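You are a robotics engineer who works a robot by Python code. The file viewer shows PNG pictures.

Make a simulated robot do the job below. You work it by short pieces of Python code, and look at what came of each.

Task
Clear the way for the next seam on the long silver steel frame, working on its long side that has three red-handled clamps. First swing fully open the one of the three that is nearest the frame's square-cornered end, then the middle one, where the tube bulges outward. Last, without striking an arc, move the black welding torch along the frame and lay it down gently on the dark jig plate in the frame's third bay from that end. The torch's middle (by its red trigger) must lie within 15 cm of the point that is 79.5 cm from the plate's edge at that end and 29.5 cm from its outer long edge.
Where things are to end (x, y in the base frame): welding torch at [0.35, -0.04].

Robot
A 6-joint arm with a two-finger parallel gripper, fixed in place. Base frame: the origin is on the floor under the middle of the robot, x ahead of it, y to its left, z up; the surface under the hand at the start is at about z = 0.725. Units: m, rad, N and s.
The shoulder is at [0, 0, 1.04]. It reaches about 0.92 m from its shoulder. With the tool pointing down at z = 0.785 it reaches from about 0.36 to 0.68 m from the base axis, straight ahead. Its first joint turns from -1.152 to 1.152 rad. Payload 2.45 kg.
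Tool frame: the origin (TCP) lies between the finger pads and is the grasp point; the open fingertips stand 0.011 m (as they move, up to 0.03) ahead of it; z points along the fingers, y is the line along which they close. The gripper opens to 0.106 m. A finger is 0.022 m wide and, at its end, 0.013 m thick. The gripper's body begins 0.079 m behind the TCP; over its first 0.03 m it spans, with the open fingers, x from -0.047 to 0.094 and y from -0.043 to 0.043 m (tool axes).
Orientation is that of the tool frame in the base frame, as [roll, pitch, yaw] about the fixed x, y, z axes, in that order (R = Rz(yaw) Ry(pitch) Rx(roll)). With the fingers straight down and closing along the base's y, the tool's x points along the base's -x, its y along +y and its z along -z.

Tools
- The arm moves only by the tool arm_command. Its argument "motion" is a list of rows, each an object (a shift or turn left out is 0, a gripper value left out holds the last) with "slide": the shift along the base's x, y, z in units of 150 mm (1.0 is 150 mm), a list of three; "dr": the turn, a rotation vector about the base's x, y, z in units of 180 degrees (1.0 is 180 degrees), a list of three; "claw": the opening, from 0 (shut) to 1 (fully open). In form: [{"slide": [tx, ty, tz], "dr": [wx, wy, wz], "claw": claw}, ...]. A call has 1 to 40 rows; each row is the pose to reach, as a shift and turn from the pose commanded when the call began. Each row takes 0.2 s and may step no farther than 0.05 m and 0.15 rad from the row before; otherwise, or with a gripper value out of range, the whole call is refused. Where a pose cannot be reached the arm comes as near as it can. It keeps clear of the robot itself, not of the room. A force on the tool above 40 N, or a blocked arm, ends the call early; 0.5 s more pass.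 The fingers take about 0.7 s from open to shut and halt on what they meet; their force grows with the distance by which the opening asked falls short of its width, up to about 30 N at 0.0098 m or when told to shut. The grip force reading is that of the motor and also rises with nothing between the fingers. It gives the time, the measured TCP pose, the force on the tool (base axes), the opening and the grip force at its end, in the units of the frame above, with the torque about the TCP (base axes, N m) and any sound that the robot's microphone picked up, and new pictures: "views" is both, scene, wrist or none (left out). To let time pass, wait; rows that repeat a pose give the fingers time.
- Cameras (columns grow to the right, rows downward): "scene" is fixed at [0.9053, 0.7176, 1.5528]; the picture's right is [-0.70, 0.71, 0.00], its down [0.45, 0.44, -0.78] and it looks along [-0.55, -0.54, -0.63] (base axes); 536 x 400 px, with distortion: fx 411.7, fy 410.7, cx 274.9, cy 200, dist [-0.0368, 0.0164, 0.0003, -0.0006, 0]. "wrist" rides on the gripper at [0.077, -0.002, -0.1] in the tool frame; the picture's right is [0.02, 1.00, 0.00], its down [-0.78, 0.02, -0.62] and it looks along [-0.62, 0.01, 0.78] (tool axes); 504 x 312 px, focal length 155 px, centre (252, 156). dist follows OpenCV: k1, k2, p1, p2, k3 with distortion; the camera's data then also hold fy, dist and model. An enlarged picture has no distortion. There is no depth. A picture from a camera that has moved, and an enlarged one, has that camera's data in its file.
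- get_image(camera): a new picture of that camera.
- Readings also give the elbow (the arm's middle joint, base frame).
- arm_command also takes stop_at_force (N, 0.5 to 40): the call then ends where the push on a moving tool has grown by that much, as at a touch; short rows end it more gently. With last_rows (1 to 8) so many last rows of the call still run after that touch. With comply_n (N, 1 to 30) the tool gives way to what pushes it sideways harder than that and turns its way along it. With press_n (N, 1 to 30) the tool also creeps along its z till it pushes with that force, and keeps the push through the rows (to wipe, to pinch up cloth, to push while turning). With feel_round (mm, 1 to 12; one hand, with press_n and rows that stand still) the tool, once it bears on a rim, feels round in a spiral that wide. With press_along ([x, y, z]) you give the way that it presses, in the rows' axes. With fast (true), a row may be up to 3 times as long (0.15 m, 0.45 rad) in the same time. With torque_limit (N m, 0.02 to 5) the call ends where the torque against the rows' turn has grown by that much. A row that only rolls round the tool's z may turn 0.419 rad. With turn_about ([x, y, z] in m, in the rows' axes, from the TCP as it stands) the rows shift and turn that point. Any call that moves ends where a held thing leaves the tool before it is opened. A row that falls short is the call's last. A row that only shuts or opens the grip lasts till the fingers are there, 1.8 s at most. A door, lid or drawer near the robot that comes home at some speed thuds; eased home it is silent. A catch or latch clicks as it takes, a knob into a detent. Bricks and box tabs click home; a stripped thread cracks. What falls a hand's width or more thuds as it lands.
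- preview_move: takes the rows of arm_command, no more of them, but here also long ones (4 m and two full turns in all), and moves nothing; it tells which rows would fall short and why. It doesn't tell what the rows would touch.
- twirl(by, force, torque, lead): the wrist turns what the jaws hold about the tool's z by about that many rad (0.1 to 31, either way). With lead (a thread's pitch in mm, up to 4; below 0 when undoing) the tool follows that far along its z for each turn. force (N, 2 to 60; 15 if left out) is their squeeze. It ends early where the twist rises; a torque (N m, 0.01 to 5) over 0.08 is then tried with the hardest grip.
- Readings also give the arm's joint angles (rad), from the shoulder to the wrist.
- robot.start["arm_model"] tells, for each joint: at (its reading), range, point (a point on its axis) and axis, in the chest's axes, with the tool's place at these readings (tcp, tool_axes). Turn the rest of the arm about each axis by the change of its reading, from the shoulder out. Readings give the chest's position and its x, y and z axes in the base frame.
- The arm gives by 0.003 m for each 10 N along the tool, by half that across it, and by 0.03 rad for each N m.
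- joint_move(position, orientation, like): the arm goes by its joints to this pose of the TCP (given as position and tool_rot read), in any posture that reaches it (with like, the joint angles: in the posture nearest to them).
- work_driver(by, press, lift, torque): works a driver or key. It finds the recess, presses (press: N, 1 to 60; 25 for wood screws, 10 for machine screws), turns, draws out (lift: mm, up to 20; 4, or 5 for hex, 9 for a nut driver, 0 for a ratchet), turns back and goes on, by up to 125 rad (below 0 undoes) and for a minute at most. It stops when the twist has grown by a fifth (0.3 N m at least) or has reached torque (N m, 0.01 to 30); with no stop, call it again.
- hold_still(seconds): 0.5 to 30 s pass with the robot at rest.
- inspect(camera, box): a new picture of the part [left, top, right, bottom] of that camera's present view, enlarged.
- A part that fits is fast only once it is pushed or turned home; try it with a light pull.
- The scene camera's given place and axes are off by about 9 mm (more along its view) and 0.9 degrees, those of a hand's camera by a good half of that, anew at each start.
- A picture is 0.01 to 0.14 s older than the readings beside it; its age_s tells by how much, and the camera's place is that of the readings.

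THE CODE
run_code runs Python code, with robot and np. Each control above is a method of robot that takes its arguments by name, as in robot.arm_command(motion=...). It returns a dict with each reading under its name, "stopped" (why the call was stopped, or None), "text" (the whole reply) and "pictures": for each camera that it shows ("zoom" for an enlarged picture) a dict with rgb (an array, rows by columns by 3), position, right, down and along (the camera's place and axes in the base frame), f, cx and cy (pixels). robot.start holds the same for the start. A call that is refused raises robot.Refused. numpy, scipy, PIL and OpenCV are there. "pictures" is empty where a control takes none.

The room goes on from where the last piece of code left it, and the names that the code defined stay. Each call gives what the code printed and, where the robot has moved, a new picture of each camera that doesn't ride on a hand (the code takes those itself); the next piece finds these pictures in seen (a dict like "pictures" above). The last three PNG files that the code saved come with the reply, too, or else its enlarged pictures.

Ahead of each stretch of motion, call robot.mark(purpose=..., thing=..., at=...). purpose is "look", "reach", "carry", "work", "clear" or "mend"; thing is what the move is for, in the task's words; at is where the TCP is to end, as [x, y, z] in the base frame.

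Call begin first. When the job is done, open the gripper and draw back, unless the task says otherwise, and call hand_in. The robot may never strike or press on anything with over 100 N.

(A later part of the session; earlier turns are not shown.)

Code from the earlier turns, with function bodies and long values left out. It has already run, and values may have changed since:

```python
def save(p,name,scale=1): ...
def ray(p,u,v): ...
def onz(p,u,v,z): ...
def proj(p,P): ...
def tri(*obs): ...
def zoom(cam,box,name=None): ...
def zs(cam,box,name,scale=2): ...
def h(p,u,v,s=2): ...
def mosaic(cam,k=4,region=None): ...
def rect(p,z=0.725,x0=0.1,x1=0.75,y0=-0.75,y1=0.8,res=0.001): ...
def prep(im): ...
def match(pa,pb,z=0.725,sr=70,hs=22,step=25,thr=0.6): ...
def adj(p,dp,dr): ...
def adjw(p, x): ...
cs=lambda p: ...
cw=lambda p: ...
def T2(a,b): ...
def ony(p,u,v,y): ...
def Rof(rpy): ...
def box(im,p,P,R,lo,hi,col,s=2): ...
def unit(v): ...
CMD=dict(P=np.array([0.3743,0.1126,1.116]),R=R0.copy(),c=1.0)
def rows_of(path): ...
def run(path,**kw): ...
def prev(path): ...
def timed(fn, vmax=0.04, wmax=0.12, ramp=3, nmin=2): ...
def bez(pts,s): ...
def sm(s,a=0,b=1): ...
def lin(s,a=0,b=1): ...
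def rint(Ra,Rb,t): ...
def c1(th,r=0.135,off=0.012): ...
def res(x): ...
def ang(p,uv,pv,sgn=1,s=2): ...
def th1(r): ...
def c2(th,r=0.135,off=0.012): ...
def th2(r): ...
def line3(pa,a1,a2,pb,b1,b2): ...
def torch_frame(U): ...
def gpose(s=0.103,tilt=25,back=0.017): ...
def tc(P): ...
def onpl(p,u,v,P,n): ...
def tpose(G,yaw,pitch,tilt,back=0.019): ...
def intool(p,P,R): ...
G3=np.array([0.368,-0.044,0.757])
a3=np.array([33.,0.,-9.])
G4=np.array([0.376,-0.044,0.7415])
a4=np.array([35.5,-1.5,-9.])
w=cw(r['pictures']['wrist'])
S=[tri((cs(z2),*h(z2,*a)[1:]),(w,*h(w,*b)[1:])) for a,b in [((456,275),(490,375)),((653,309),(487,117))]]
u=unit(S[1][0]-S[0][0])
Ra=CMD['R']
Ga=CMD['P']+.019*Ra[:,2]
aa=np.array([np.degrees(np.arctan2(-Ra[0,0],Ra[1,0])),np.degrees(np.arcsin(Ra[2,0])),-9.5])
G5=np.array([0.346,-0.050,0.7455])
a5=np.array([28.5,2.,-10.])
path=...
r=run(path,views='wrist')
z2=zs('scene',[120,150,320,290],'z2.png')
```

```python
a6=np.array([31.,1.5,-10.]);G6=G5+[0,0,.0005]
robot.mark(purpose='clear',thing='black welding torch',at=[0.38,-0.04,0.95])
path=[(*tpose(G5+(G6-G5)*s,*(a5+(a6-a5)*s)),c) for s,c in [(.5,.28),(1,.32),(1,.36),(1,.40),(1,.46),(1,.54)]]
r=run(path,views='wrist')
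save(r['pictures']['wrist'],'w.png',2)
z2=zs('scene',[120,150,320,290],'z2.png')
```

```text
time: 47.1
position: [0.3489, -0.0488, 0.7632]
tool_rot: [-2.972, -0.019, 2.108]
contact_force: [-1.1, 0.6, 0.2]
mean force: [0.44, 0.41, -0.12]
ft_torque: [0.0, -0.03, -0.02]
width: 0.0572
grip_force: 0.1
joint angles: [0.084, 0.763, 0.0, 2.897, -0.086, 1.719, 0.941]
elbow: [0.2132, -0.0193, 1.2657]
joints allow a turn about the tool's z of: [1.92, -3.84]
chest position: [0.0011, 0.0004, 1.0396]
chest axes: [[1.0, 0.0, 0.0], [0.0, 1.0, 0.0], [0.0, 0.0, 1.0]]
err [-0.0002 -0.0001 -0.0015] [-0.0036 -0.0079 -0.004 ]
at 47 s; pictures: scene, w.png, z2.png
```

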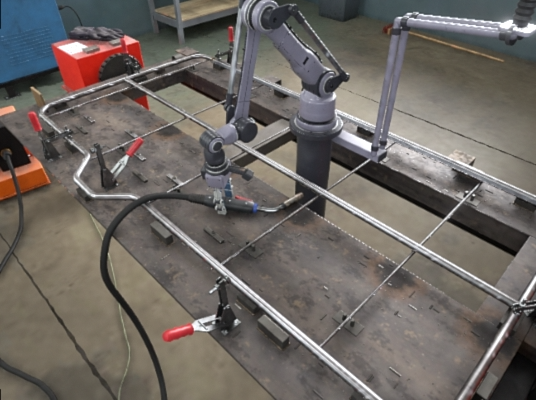

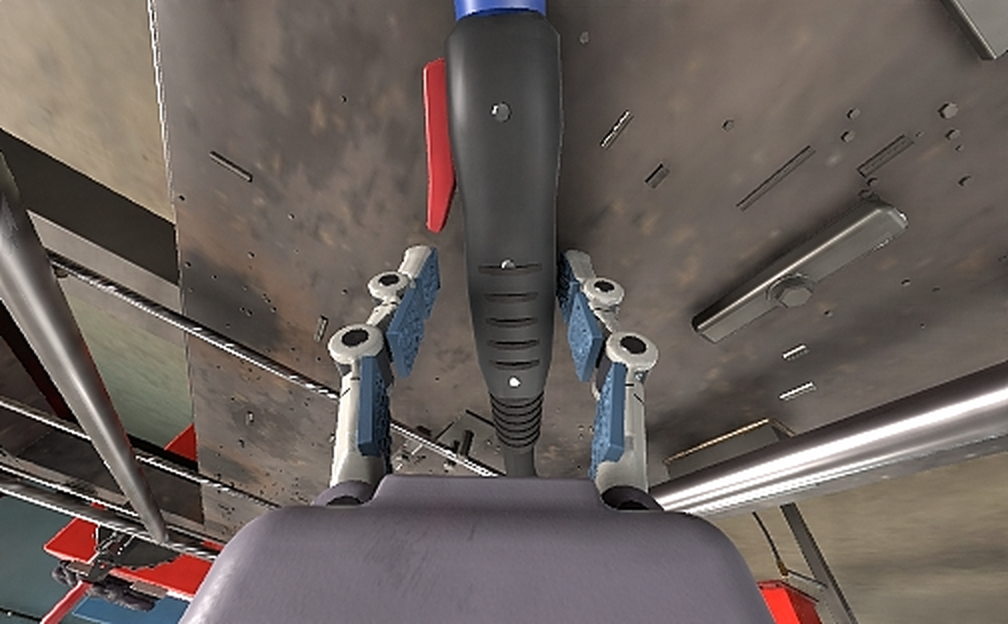

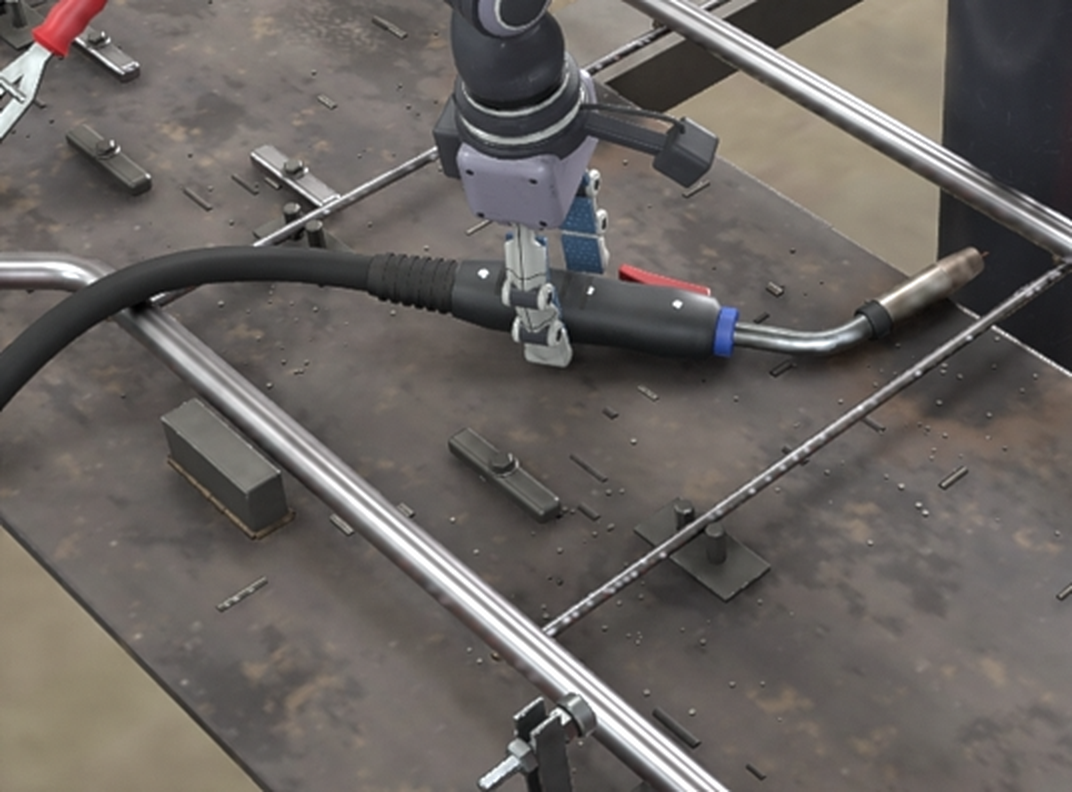

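```python
Pa,Ra=CMD['P'].copy(),CMD['R'].copy()
Pe=np.array([0.385,-0.03,0.96]);Re=tpose(G6,31,0,0)[1]
robot.mark(purpose='clear',thing='black welding torch',at=Pe.tolist())
path=timed(lambda s:(bez([Pa,Pa-0.09*Ra[:,2]+0.008*Ra[:,1],Pe],s),rint(Ra,Re,sm(s,.25,1)),.66+.34*sm(s,.15,.8)),vmax=.035,ramp=4)
r=run(path,views='wrist')
MW4=mosaic('wrist',3);save(MW4,'mw.png')
z2=zs('scene',[120,150,320,290],'z2.png')
za=zs('scene',[185,175,315,240],'z1.png')
```

```text
time: 49.5
position: [0.3832, -0.0287, 0.9567]
tool_rot: [3.132, 0.012, 2.105]
contact_force: [-0.5, -0.4, 0.5]
ft_torque: [-0.03, 0.0, -0.04]
width: 0.1057
grip_force: 0.1
joint angles: [0.073, 0.15, 0.0, 2.183, -0.002, 1.557, 0.962]
elbow: [0.0465, -0.0028, 1.3496]
joints allow a turn about the tool's z of: [1.92, -3.84]
chest position: [0.0011, 0.0004, 1.0396]
chest axes: [[1.0, 0.0, 0.0], [0.0, 1.0, 0.0], [0.0, 0.0, 1.0]]
err [-0.0018  0.0013 -0.0033] [-0.0054 -0.0144 -0.0068]
at 50 s; pictures: scene, mw.png, z2.png, z1.png
```

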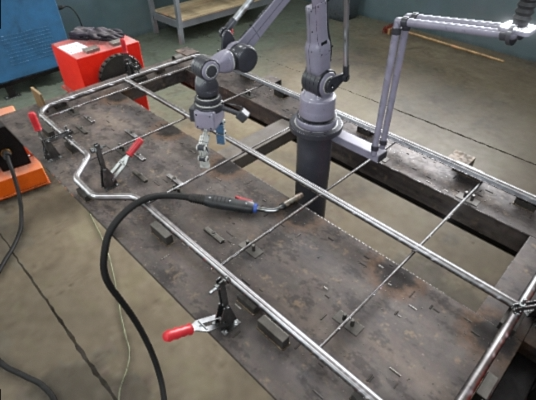

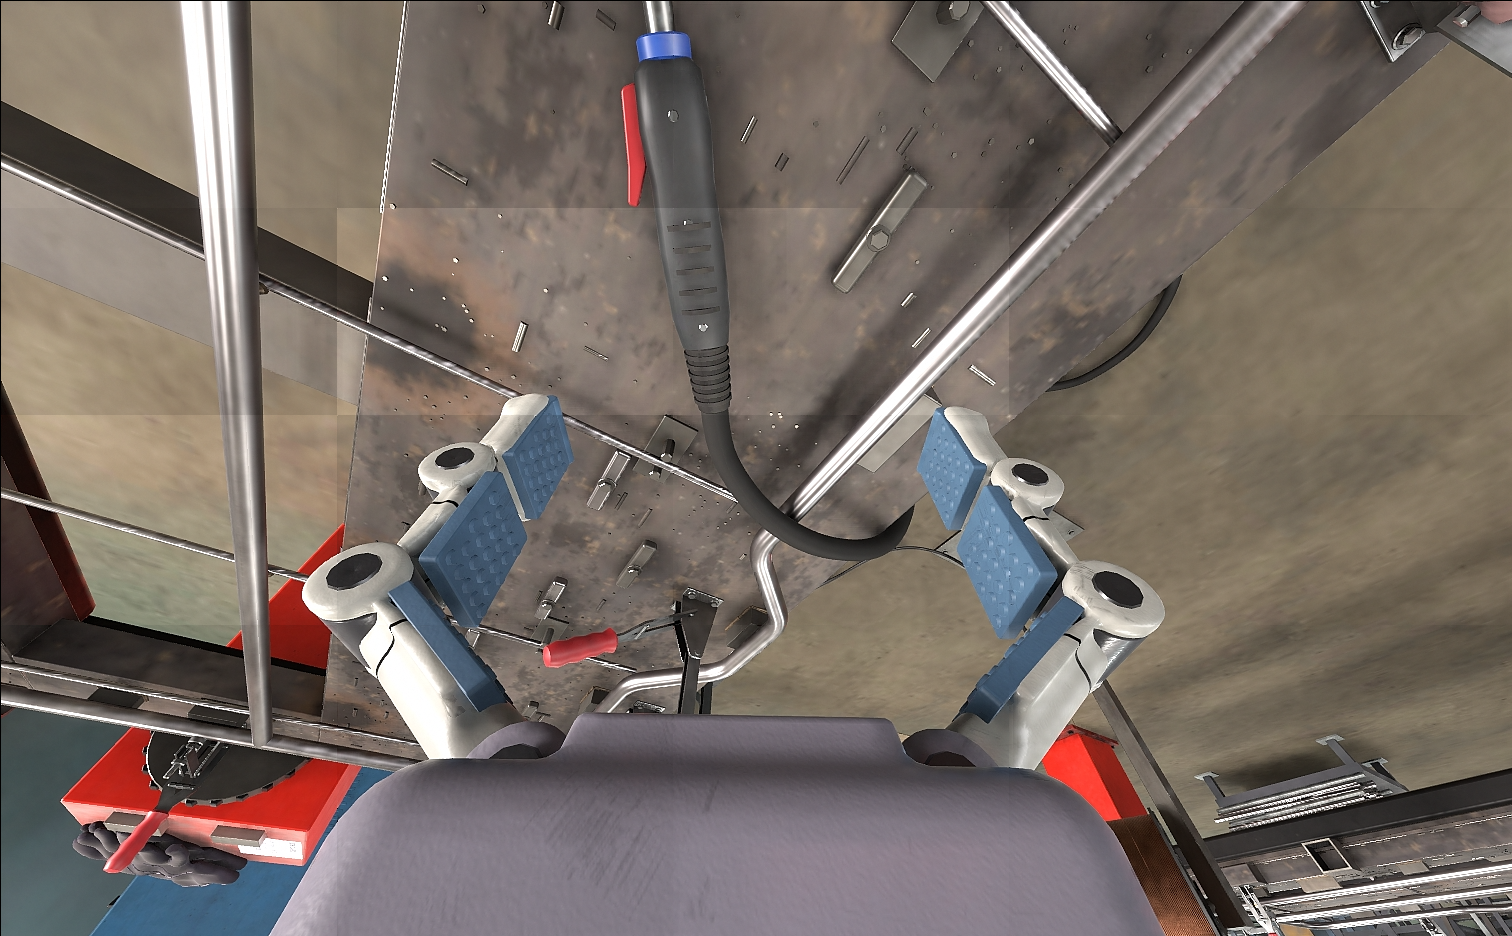

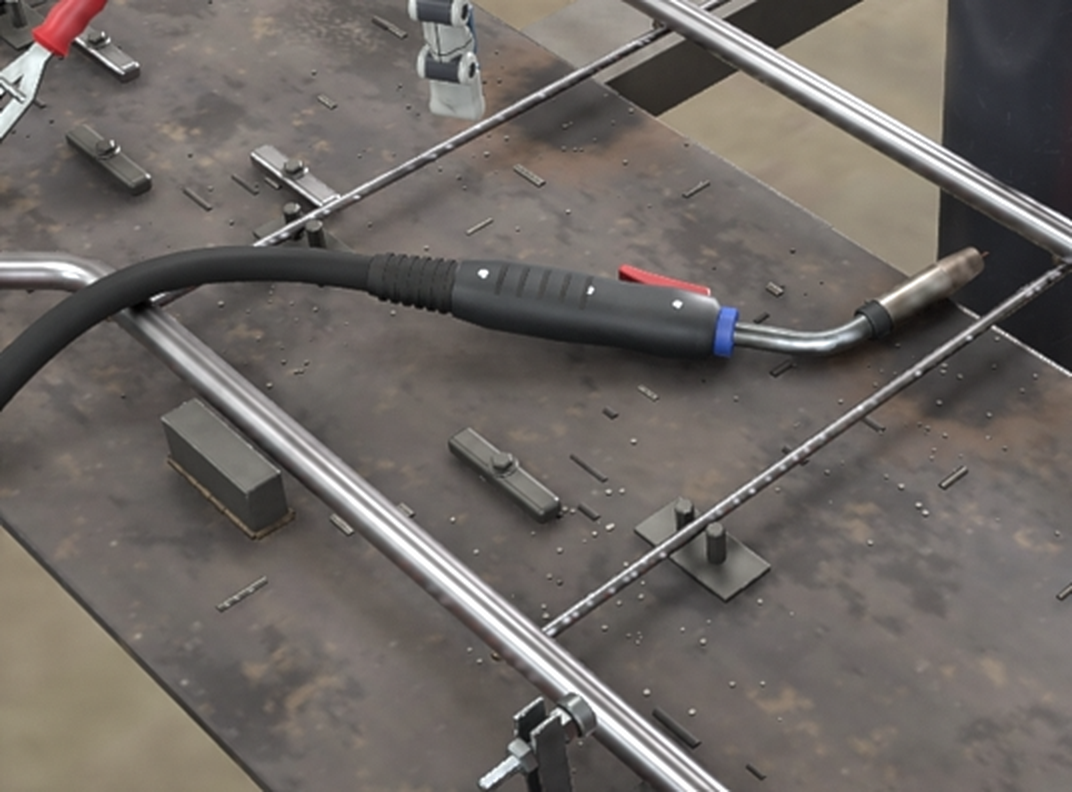

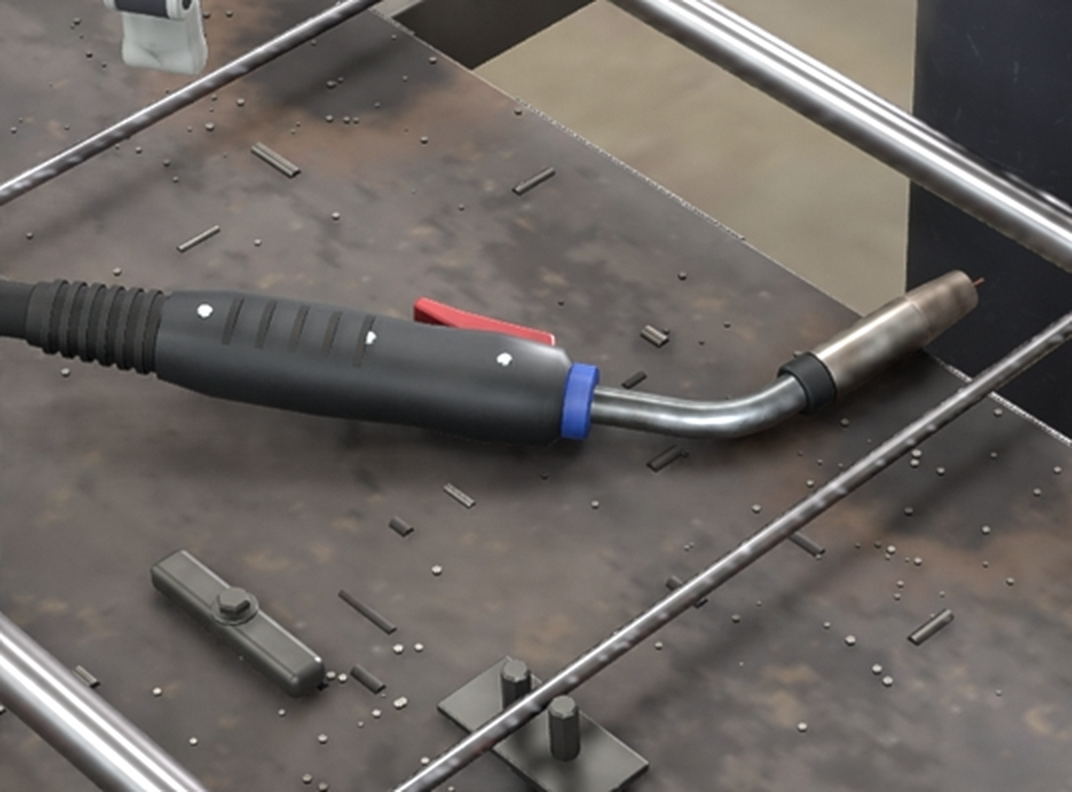

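```python
m=cw(MW4)
S=[tri((cs(za),*h(za,*a)[1:]),(m,*b)) for a,b in [((205,311),(703,327)),((370,338),(688,223)),((504,359),(673,115))]]
for s_ in S:print(s_)
mid=(S[1][0]+2*S[2][0])/3;print(mid,np.linalg.norm(mid[:2]-[.35,-.04]))
z=zs('scene',[140,250,270,370],'z1.png');zz=zs('scene',[20,100,160,205],'z2.png')
```

```text
(array([ 0.3791, -0.0778,  0.7682]), [0.0006, 0.0006])
(array([ 0.3432, -0.0298,  0.7625]), [0.0001, 0.0001])
(array([0.3141, 0.0098, 0.7586]), [0.0003, 0.0003])
[ 0.3238 -0.0034  0.7599] 0.04496929872861629
at 50 s; pictures: z1.png, z2.png
```

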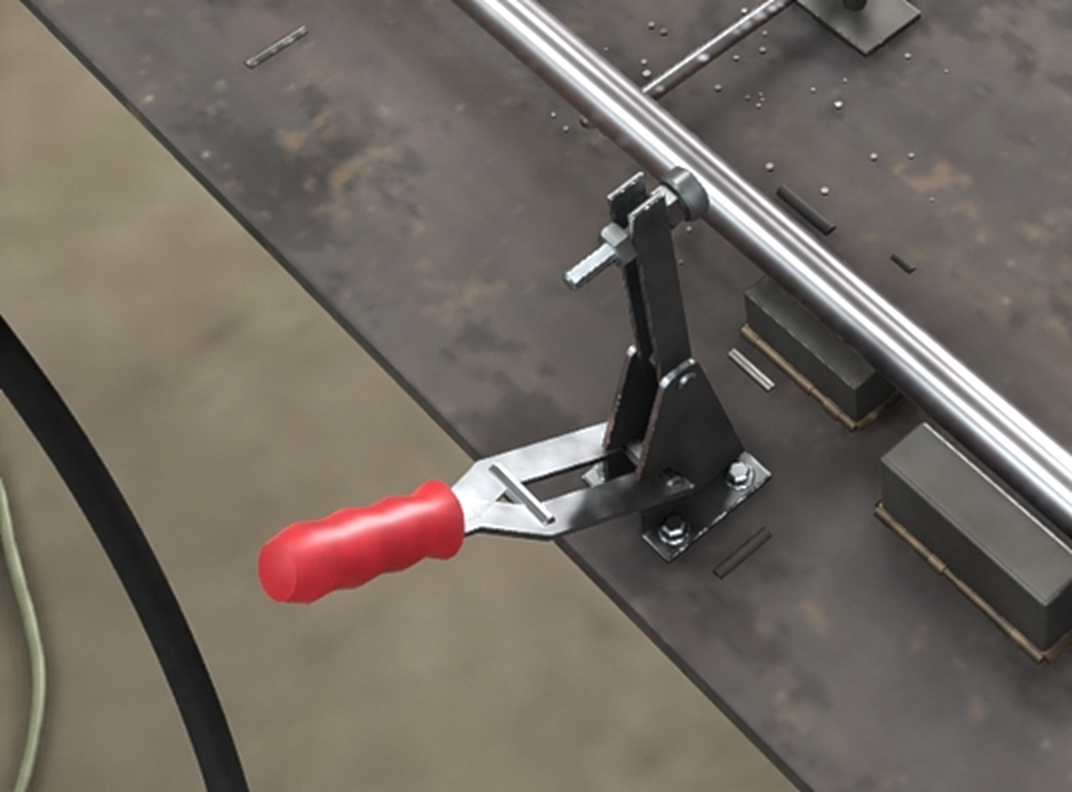

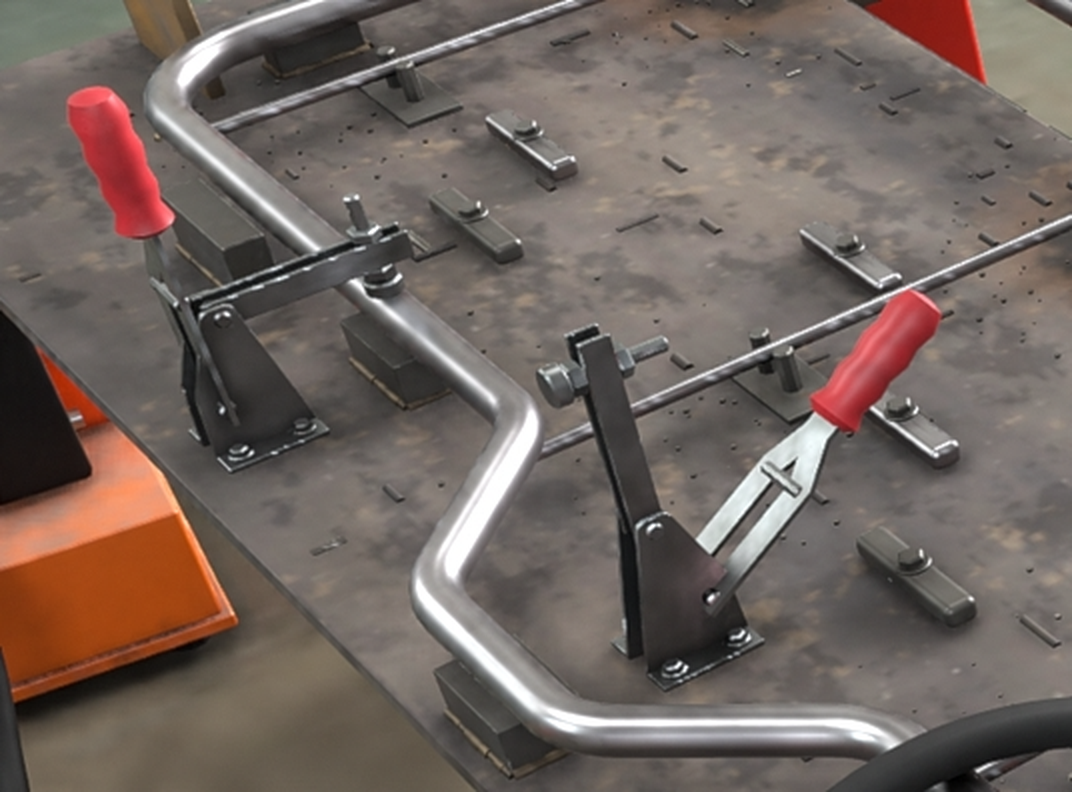

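Request:
hand_in()

```text
Handed in.
```

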